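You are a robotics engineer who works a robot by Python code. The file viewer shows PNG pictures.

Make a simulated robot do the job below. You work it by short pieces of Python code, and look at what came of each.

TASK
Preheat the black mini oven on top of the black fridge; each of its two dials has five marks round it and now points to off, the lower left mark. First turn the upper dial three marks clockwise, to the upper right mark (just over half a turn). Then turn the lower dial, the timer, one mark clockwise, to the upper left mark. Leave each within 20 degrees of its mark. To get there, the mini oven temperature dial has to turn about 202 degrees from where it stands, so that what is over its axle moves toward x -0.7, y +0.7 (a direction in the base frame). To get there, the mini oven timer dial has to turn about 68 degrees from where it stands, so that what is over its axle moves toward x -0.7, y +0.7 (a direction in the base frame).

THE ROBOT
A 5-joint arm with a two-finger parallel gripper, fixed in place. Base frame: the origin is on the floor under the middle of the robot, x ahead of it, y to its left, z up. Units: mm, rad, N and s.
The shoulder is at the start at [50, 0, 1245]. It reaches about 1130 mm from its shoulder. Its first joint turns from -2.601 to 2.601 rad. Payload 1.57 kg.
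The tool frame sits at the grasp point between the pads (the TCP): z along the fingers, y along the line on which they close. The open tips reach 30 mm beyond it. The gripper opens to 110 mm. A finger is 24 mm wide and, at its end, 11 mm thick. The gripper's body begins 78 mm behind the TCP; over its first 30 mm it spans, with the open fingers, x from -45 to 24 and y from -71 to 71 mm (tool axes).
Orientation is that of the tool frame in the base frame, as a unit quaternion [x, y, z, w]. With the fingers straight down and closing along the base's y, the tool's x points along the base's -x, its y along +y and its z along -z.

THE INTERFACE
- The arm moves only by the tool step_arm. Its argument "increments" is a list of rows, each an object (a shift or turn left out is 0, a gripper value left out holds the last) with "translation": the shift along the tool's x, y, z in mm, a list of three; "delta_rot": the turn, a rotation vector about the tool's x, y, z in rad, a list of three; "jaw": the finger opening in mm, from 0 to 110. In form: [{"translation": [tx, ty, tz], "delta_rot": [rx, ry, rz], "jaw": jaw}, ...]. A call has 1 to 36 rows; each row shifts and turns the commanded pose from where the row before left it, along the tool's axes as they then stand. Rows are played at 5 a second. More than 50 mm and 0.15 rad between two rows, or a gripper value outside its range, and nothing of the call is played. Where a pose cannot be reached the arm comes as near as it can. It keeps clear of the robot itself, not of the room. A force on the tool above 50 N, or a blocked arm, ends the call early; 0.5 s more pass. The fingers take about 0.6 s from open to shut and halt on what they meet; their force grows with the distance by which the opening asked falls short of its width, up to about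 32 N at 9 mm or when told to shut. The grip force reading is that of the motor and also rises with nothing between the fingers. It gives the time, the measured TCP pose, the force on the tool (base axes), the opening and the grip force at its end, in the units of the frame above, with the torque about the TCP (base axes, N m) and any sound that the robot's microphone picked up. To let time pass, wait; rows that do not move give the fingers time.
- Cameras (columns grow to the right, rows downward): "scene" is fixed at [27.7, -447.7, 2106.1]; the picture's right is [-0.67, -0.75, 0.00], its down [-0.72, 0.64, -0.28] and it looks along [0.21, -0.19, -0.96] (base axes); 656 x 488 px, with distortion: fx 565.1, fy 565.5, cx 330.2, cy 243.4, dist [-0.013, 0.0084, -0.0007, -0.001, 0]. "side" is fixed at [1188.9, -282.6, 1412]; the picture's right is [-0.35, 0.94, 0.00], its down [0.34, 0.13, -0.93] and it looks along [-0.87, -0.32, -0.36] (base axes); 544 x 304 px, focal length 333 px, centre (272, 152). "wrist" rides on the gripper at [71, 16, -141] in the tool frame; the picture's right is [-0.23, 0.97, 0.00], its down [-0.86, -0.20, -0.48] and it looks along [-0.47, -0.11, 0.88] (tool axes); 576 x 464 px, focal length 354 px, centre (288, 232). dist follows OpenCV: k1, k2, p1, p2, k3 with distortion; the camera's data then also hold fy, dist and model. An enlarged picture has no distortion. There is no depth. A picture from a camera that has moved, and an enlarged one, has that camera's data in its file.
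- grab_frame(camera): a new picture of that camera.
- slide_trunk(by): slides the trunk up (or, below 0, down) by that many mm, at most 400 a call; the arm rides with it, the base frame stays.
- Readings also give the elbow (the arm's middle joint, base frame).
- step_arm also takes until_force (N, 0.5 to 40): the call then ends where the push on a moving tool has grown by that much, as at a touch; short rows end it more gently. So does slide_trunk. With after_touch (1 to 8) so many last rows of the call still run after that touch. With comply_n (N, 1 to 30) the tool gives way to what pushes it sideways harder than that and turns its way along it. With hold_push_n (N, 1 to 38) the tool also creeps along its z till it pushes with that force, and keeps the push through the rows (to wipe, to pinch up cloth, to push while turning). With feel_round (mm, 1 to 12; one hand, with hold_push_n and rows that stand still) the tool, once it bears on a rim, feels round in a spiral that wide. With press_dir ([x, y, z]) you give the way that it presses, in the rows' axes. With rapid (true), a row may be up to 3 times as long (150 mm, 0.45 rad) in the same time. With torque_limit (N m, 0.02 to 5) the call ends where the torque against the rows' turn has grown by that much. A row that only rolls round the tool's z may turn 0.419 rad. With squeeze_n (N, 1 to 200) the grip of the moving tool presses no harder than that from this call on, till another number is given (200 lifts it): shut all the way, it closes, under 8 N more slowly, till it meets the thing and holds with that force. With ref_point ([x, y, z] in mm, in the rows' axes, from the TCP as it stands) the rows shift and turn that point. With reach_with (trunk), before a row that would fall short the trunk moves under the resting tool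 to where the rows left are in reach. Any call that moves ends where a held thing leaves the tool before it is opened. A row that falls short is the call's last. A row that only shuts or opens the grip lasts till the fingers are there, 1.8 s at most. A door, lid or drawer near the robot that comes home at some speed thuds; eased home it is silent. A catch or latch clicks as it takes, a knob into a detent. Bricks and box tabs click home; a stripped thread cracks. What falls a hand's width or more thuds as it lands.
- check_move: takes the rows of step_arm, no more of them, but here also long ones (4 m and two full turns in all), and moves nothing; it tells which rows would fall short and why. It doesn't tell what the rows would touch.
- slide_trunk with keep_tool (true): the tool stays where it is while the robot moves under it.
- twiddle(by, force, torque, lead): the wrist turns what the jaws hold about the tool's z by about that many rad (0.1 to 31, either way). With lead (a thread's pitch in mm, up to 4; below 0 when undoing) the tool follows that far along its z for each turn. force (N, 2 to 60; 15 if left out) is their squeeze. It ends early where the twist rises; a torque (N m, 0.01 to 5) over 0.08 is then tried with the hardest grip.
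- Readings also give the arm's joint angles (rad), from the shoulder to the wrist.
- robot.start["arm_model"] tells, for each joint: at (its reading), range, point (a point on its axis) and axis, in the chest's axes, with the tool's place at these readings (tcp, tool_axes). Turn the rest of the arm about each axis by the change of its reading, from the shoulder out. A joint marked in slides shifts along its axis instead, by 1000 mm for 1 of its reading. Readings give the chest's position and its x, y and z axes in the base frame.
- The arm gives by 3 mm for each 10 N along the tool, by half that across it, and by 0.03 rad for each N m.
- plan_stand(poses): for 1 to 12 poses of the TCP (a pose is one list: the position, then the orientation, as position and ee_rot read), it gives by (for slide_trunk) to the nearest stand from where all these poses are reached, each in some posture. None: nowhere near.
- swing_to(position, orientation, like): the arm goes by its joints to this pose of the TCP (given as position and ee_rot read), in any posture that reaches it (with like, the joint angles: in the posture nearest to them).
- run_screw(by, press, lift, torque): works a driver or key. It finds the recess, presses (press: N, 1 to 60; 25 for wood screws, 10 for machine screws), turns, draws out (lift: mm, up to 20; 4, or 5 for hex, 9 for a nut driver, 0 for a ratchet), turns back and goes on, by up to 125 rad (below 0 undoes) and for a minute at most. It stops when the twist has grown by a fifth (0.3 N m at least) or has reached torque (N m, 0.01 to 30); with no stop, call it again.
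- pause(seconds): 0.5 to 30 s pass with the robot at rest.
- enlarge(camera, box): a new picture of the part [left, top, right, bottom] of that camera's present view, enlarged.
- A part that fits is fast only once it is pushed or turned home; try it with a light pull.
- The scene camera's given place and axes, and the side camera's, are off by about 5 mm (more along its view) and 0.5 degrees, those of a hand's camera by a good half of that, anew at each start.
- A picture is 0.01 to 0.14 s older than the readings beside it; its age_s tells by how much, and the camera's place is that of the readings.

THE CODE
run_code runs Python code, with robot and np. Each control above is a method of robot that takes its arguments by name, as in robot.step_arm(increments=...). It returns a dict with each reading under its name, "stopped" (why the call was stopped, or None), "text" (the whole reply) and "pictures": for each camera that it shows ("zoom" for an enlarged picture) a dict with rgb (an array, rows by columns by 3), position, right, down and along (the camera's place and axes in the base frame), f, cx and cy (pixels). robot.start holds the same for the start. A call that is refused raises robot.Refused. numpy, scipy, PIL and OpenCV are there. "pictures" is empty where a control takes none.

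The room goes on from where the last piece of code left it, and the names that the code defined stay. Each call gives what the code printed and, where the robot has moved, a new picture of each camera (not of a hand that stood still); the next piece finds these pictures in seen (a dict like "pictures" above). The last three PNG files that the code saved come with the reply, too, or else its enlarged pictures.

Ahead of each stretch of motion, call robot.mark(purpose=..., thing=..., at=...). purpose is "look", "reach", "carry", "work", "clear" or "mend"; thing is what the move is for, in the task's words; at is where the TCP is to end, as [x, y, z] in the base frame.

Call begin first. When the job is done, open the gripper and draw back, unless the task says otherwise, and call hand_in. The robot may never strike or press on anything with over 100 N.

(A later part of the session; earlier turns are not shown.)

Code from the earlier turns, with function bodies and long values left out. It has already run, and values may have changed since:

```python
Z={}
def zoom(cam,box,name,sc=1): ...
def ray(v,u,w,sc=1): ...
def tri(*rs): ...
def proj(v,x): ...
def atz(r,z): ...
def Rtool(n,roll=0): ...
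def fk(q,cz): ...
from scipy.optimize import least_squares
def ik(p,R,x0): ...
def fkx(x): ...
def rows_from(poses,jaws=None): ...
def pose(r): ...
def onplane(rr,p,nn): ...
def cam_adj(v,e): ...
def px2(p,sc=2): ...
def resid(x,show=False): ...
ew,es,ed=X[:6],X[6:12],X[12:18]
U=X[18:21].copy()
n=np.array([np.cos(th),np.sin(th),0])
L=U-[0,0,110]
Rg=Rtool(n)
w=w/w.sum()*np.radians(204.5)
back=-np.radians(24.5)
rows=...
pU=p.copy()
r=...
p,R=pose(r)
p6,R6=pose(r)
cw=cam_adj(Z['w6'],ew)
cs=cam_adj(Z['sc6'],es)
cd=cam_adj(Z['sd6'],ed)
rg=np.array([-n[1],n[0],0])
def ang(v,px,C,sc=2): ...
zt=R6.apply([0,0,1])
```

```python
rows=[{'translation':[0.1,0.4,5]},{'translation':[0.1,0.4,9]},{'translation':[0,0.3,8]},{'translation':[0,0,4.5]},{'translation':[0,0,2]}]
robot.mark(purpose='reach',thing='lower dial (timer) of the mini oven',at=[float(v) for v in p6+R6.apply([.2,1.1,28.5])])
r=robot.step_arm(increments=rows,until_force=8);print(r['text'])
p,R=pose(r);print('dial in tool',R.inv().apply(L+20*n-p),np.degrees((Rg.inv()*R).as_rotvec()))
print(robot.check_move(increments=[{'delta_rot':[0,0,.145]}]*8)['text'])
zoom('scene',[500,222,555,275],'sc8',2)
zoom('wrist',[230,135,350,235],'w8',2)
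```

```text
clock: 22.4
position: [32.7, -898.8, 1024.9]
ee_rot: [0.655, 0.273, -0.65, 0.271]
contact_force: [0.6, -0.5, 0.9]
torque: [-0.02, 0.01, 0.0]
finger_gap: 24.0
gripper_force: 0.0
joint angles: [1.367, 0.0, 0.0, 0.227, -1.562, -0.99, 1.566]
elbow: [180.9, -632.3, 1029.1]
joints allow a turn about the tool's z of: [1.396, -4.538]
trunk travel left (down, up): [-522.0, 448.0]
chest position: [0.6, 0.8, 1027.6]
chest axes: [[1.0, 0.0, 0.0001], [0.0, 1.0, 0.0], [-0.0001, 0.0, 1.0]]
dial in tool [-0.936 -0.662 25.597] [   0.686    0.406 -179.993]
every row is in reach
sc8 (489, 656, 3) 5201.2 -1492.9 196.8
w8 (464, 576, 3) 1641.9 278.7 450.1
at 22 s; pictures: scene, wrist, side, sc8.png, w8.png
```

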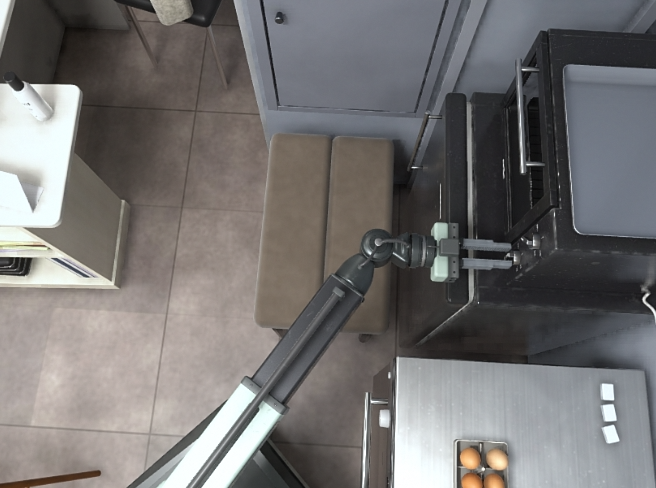

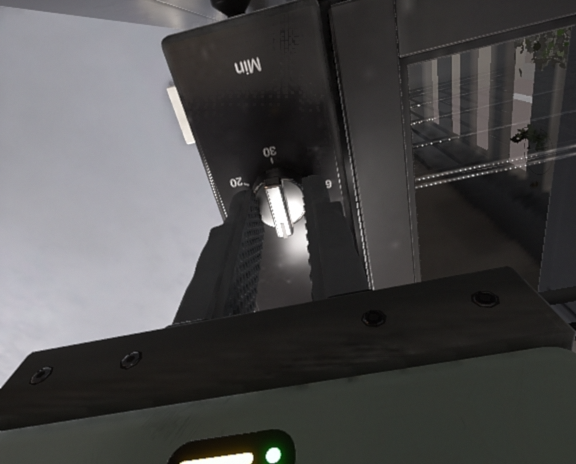

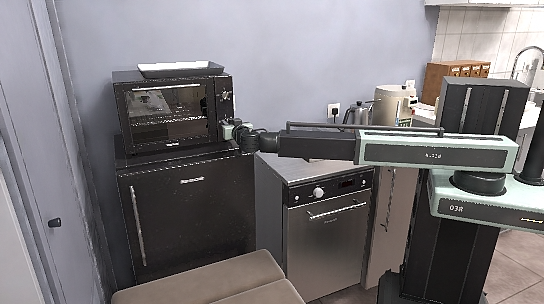

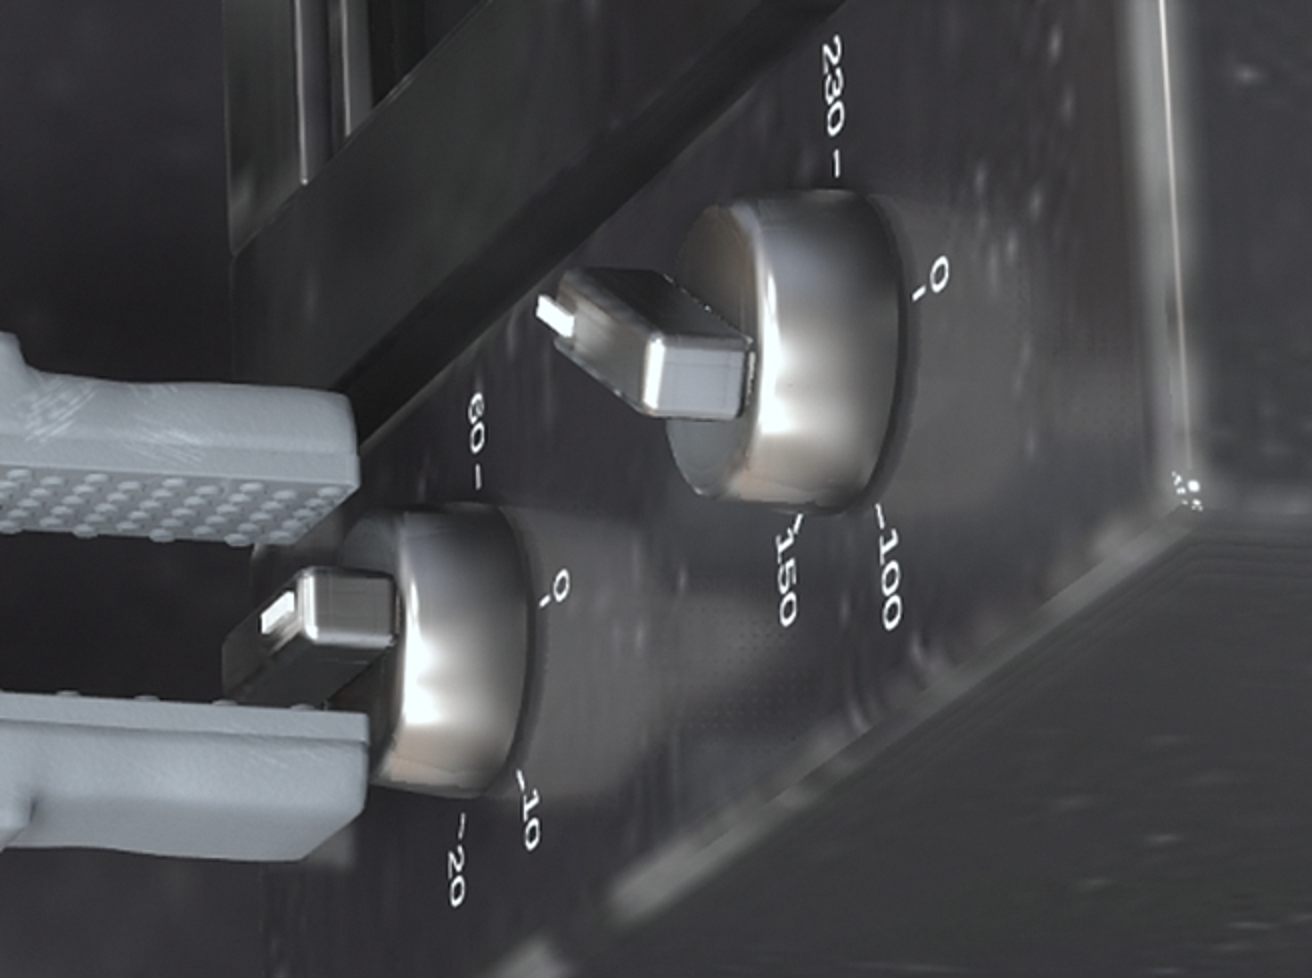

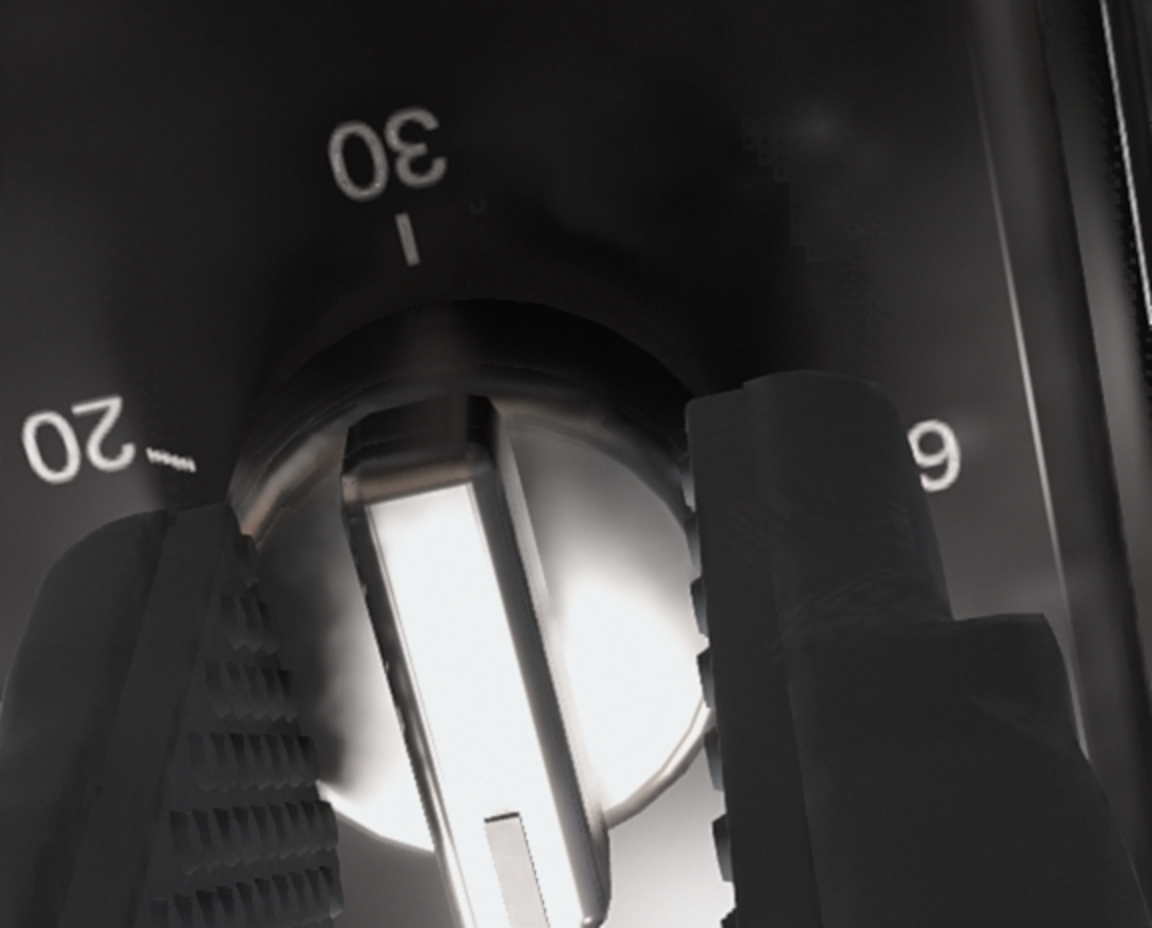

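```python
r=robot.step_arm(increments=[{'translation':[-1.3,-1.4,0.2],'jaw':0},{'jaw':0},{},{}],squeeze_n=20);print(r['text'])
p,R=pose(r)
if not r['stopped'] and 6<r['finger_gap']<11 and np.linalg.norm(r['mean force'])<8:
    w=np.array([.5,.85]+[1]*5+[.85,.5]);w=w/w.sum()*np.radians(65)
    robot.mark(purpose='work',thing='lower dial (timer) of the mini oven',at=[float(v) for v in p])
    r=robot.step_arm(increments=[{'delta_rot':[0,0,float(a_)]} for a_ in w],torque_limit=0.6);print(r['text'])
p,R=pose(r);print('dial in tool',R.inv().apply(L+20*n-p),np.degrees((Rg.inv()*R).as_rotvec()))
zoom('wrist',[215,120,355,250],'w9',2)
zoom('scene',[500,222,555,275],'sc9',1)
```

```text
clock: 23.5
position: [31.9, -899.5, 1024.8]
ee_rot: [0.655, 0.271, -0.652, 0.27]
contact_force: [0.0, -0.9, 1.6]
mean force: [-0.46, -0.04, -0.06]
torque: [0.0, 0.03, -0.04]
finger_gap: 8.8
gripper_force: 24.5
joint angles: [1.368, 0.0, 0.0, 0.227, -1.564, -0.988, 1.567]
elbow: [178.5, -631.3, 1028.9]
joints allow a turn about the tool's z of: [1.396, -4.538]
trunk travel left (down, up): [-522.0, 448.0]
chest position: [0.6, 0.8, 1027.6]
chest axes: [[1.0, 0.0, 0.0001], [0.0, 1.0, 0.0], [-0.0001, 0.0, 1.0]]
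clock: 25.7
position: [31.9, -899.5, 1024.8]
ee_rot: [0.698, -0.123, -0.402, 0.58]
contact_force: [0.0, 0.9, 0.0]
torque: [-0.01, 0.05, -0.04]
finger_gap: 8.9
gripper_force: 19.9
joint angles: [1.368, 0.0, 0.0, 0.225, -1.566, -0.983, 2.705]
elbow: [176.2, -629.0, 1026.2]
joints allow a turn about the tool's z of: [0.175, -5.585]
trunk travel left (down, up): [-522.0, 448.0]
chest position: [0.6, 0.6, 1027.6]
chest axes: [[1.0, 0.0, 0.0001], [0.0, 1.0, 0.0002], [-0.0001, -0.0002, 1.0]]
dial in tool [-0.938  0.611 24.539] [   0.428    0.121 -114.732]
w9 (464, 576, 3) 1263.0 298.7 399.8
sc9 (489, 656, 3) 5201.2 -1492.9 196.8
at 26 s; pictures: scene, wrist, side, w9.png, sc9.png
```

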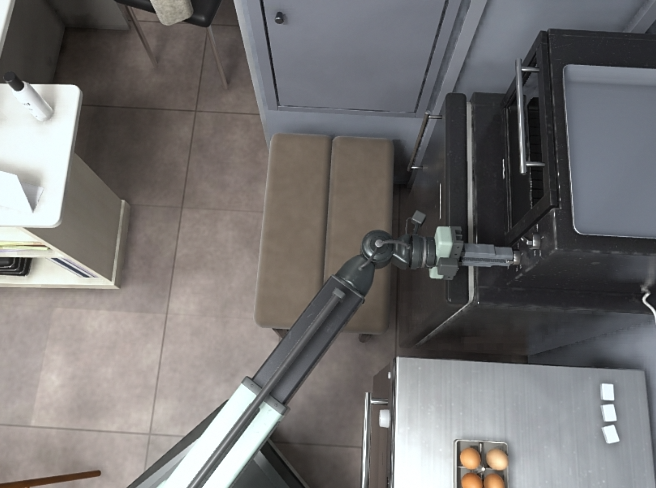

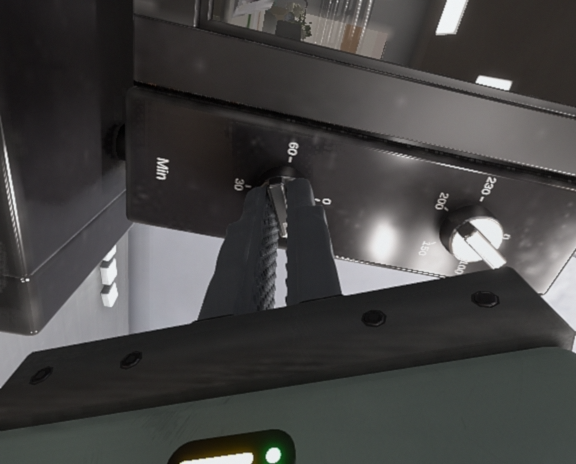

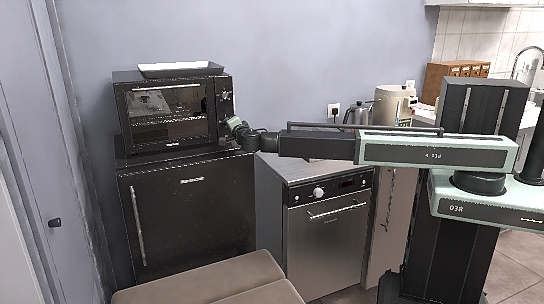

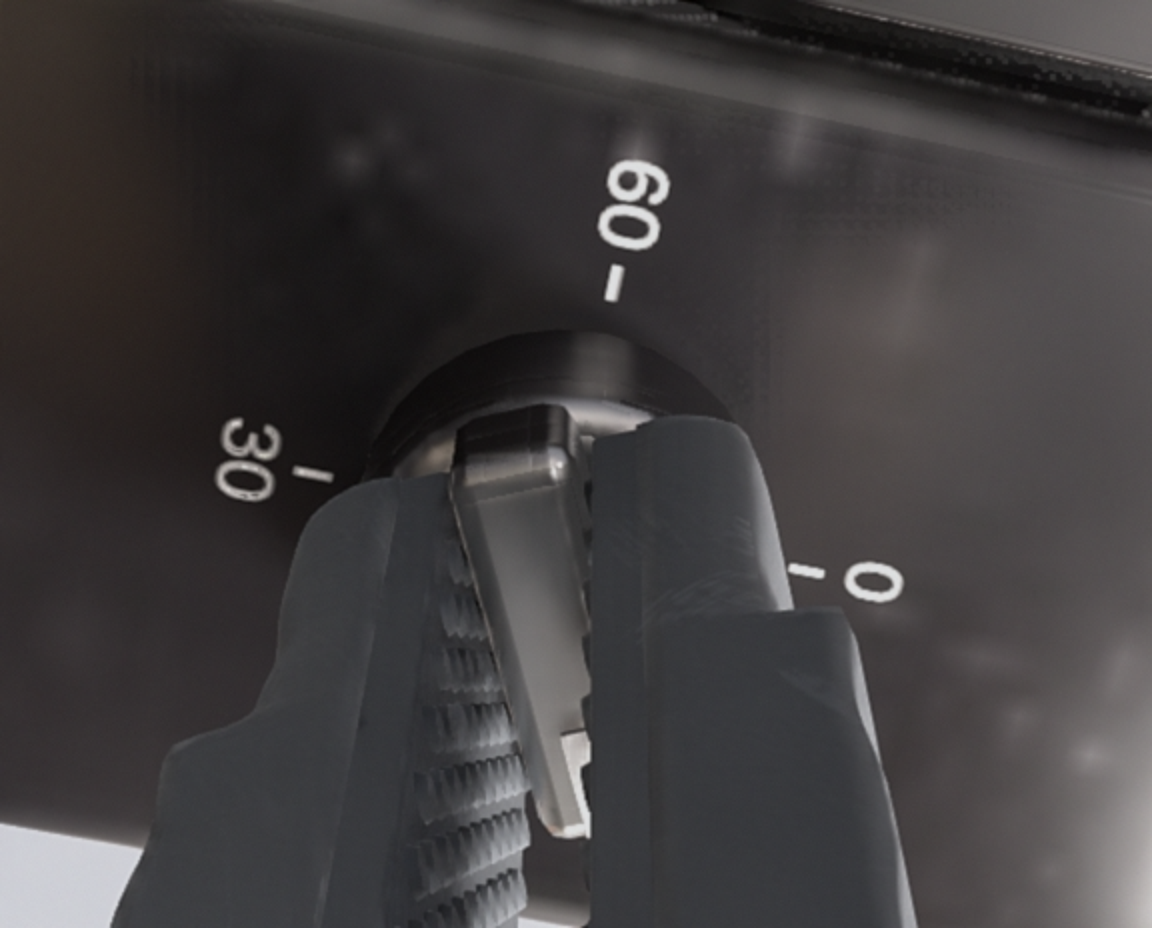

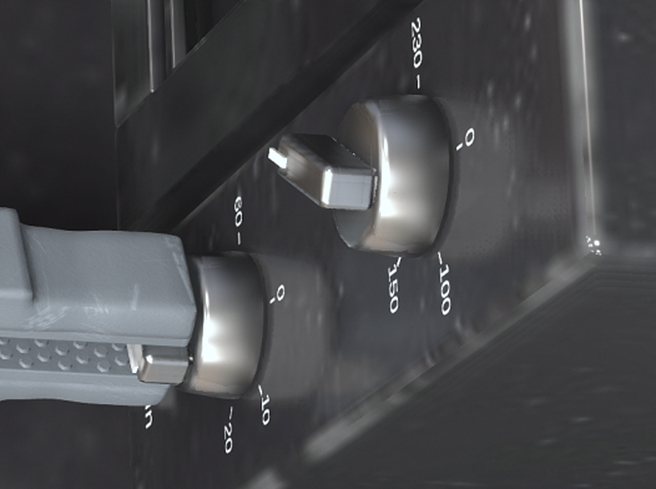

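```python
rows=[{'jaw':45}]+[{'translation':[0,0,-d_]} for d_ in (6,14,24,28,24,16,8)]
print(robot.check_move(increments=rows)['text'])
robot.mark(purpose='clear',thing='lower dial (timer) of the mini oven',at=[float(v) for v in p+n*120])
r=robot.step_arm(increments=rows);print(r['text'])
zoom('side',[204,86,254,132],'sdF',2)
zoom('scene',[500,222,555,275],'scF',2)
zoom('wrist',[220,95,460,235],'wF',2)
```

```text
every row is in reach
clock: 28.3
position: [116.1, -814.1, 1024.9]
ee_rot: [0.698, -0.123, -0.402, 0.58]
contact_force: [0.3, 0.4, -0.1]
torque: [-0.01, 0.02, -0.02]
finger_gap: 44.9
gripper_force: 0.0
joint angles: [1.223, 0.0, 0.0, 0.166, -1.566, -1.129, 2.707]
elbow: [251.4, -550.4, 1025.8]
joints allow a turn about the tool's z of: [0.175, -5.585]
trunk travel left (down, up): [-522.0, 448.0]
chest position: [0.7, 0.8, 1027.6]
chest axes: [[1.0, 0.0, 0.0], [0.0, 1.0, 0.0], [0.0, 0.0, 1.0]]
sdF (304, 544, 3) 2203.3 556.2 436.2
scF (489, 656, 3) 5201.2 -1492.9 196.8
wF (464, 576, 3) 849.3 163.2 392.8
at 28 s; pictures: scene, wrist, side, sdF.png, scF.png, wF.png
```

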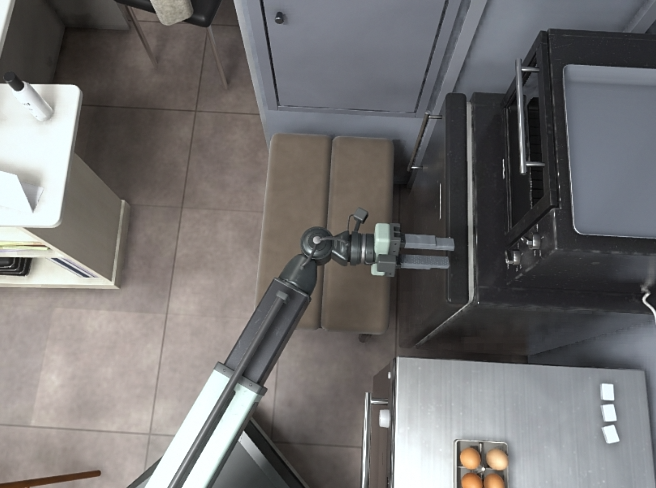

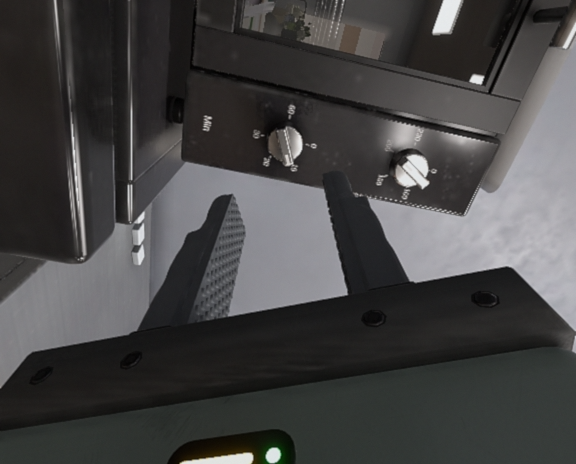

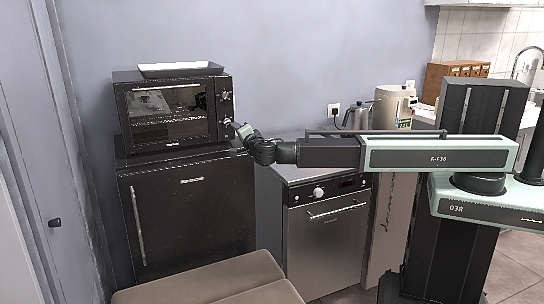

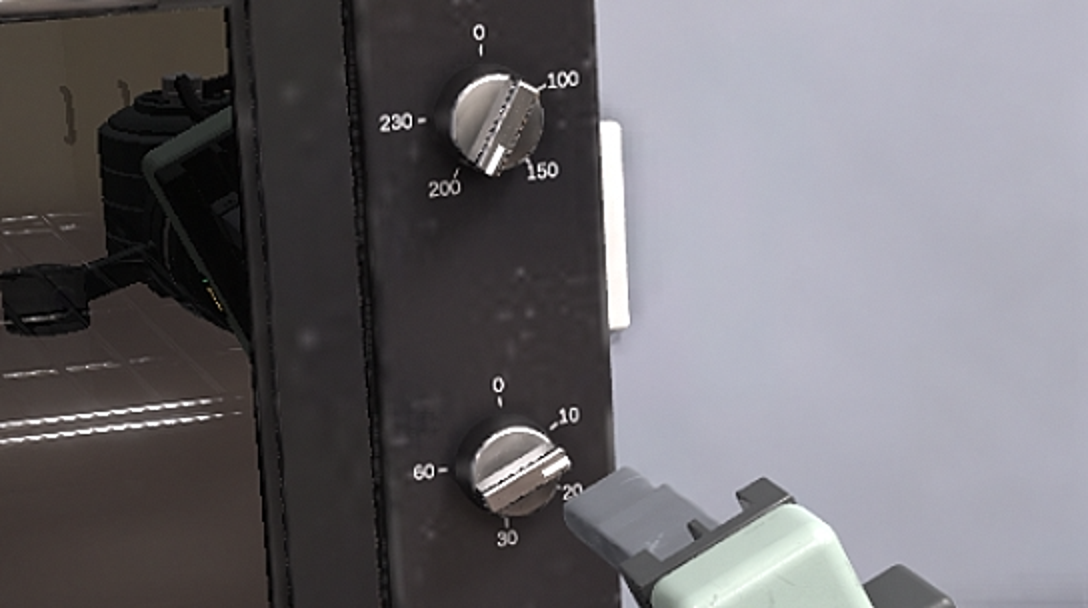

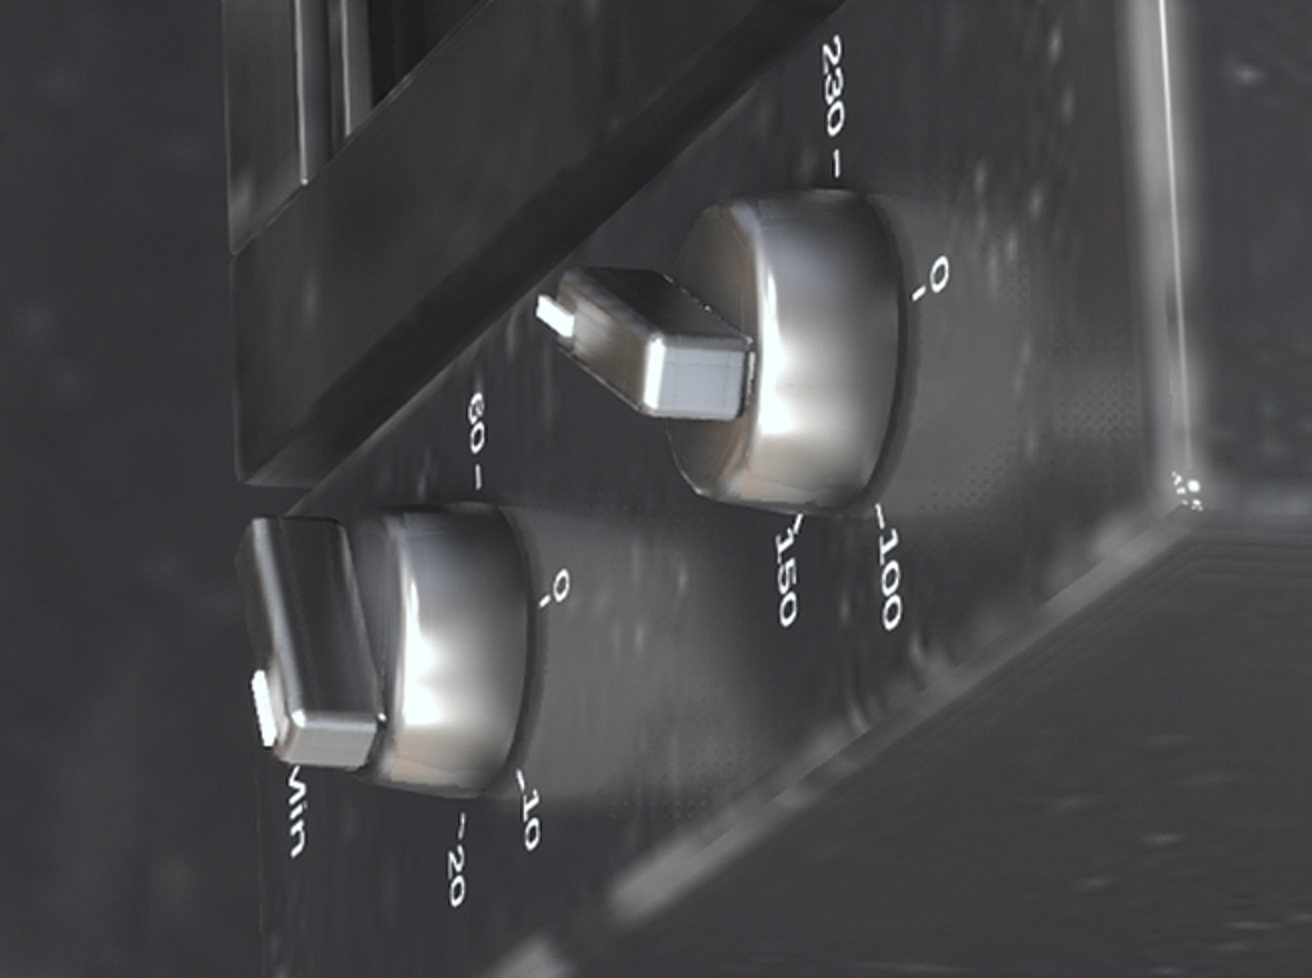

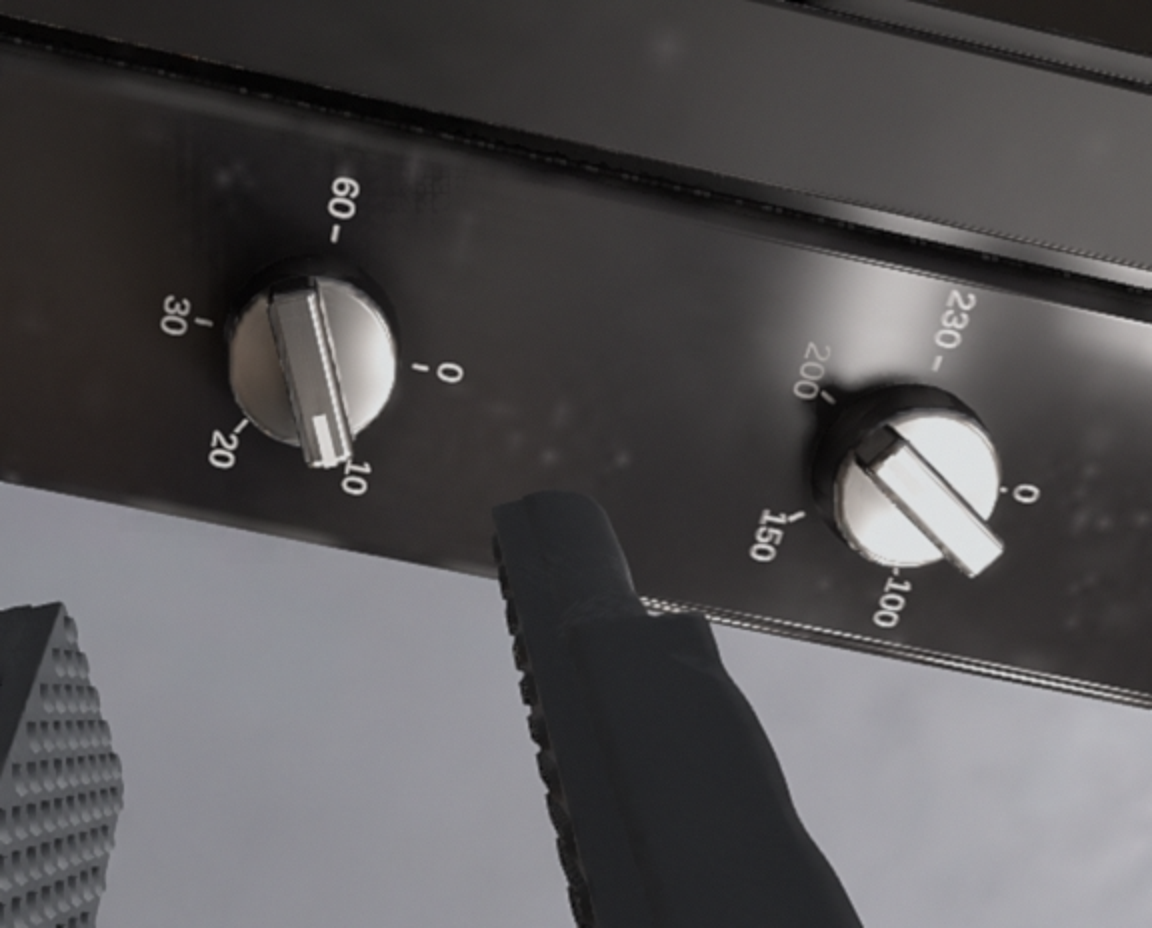

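```python
cd=cam_adj(Z['sdF'],ed);cs=cam_adj(Z['scF'],es);cw=cam_adj(Z['wF'],ew)
print('upper',ang(cd,(496,160),U),ang(cs,(555,316),U))
print('lower',ang(cd,(555,465),L),ang(cs,(263,709),L))
def edge(a_,b_,C):
    d=onplane(ray(cw,*b_,2),C+n*24.5,n)-onplane(ray(cw,*a_,2),C+n*24.5,n);return np.degrees(np.arctan2(d@rg,d[2]))%360
print(edge((1002,548),(904,444),U),edge((310,294),(346,456),L))
```

```text
upper (np.float64(208.38120431946456), np.float64(9.718054869975928)) (np.float64(209.99253510751097), np.float64(10.006863493096528))
lower (np.float64(60.06612070595282), np.float64(10.07729941613542)) (np.float64(67.49759927751326), np.float64(9.910577018777882))
211.1281825959491 65.84312263476879
at 28 s; pictures: none, as the robot has not moved
```

Request:
hand_in()

```text
Handed in.
```

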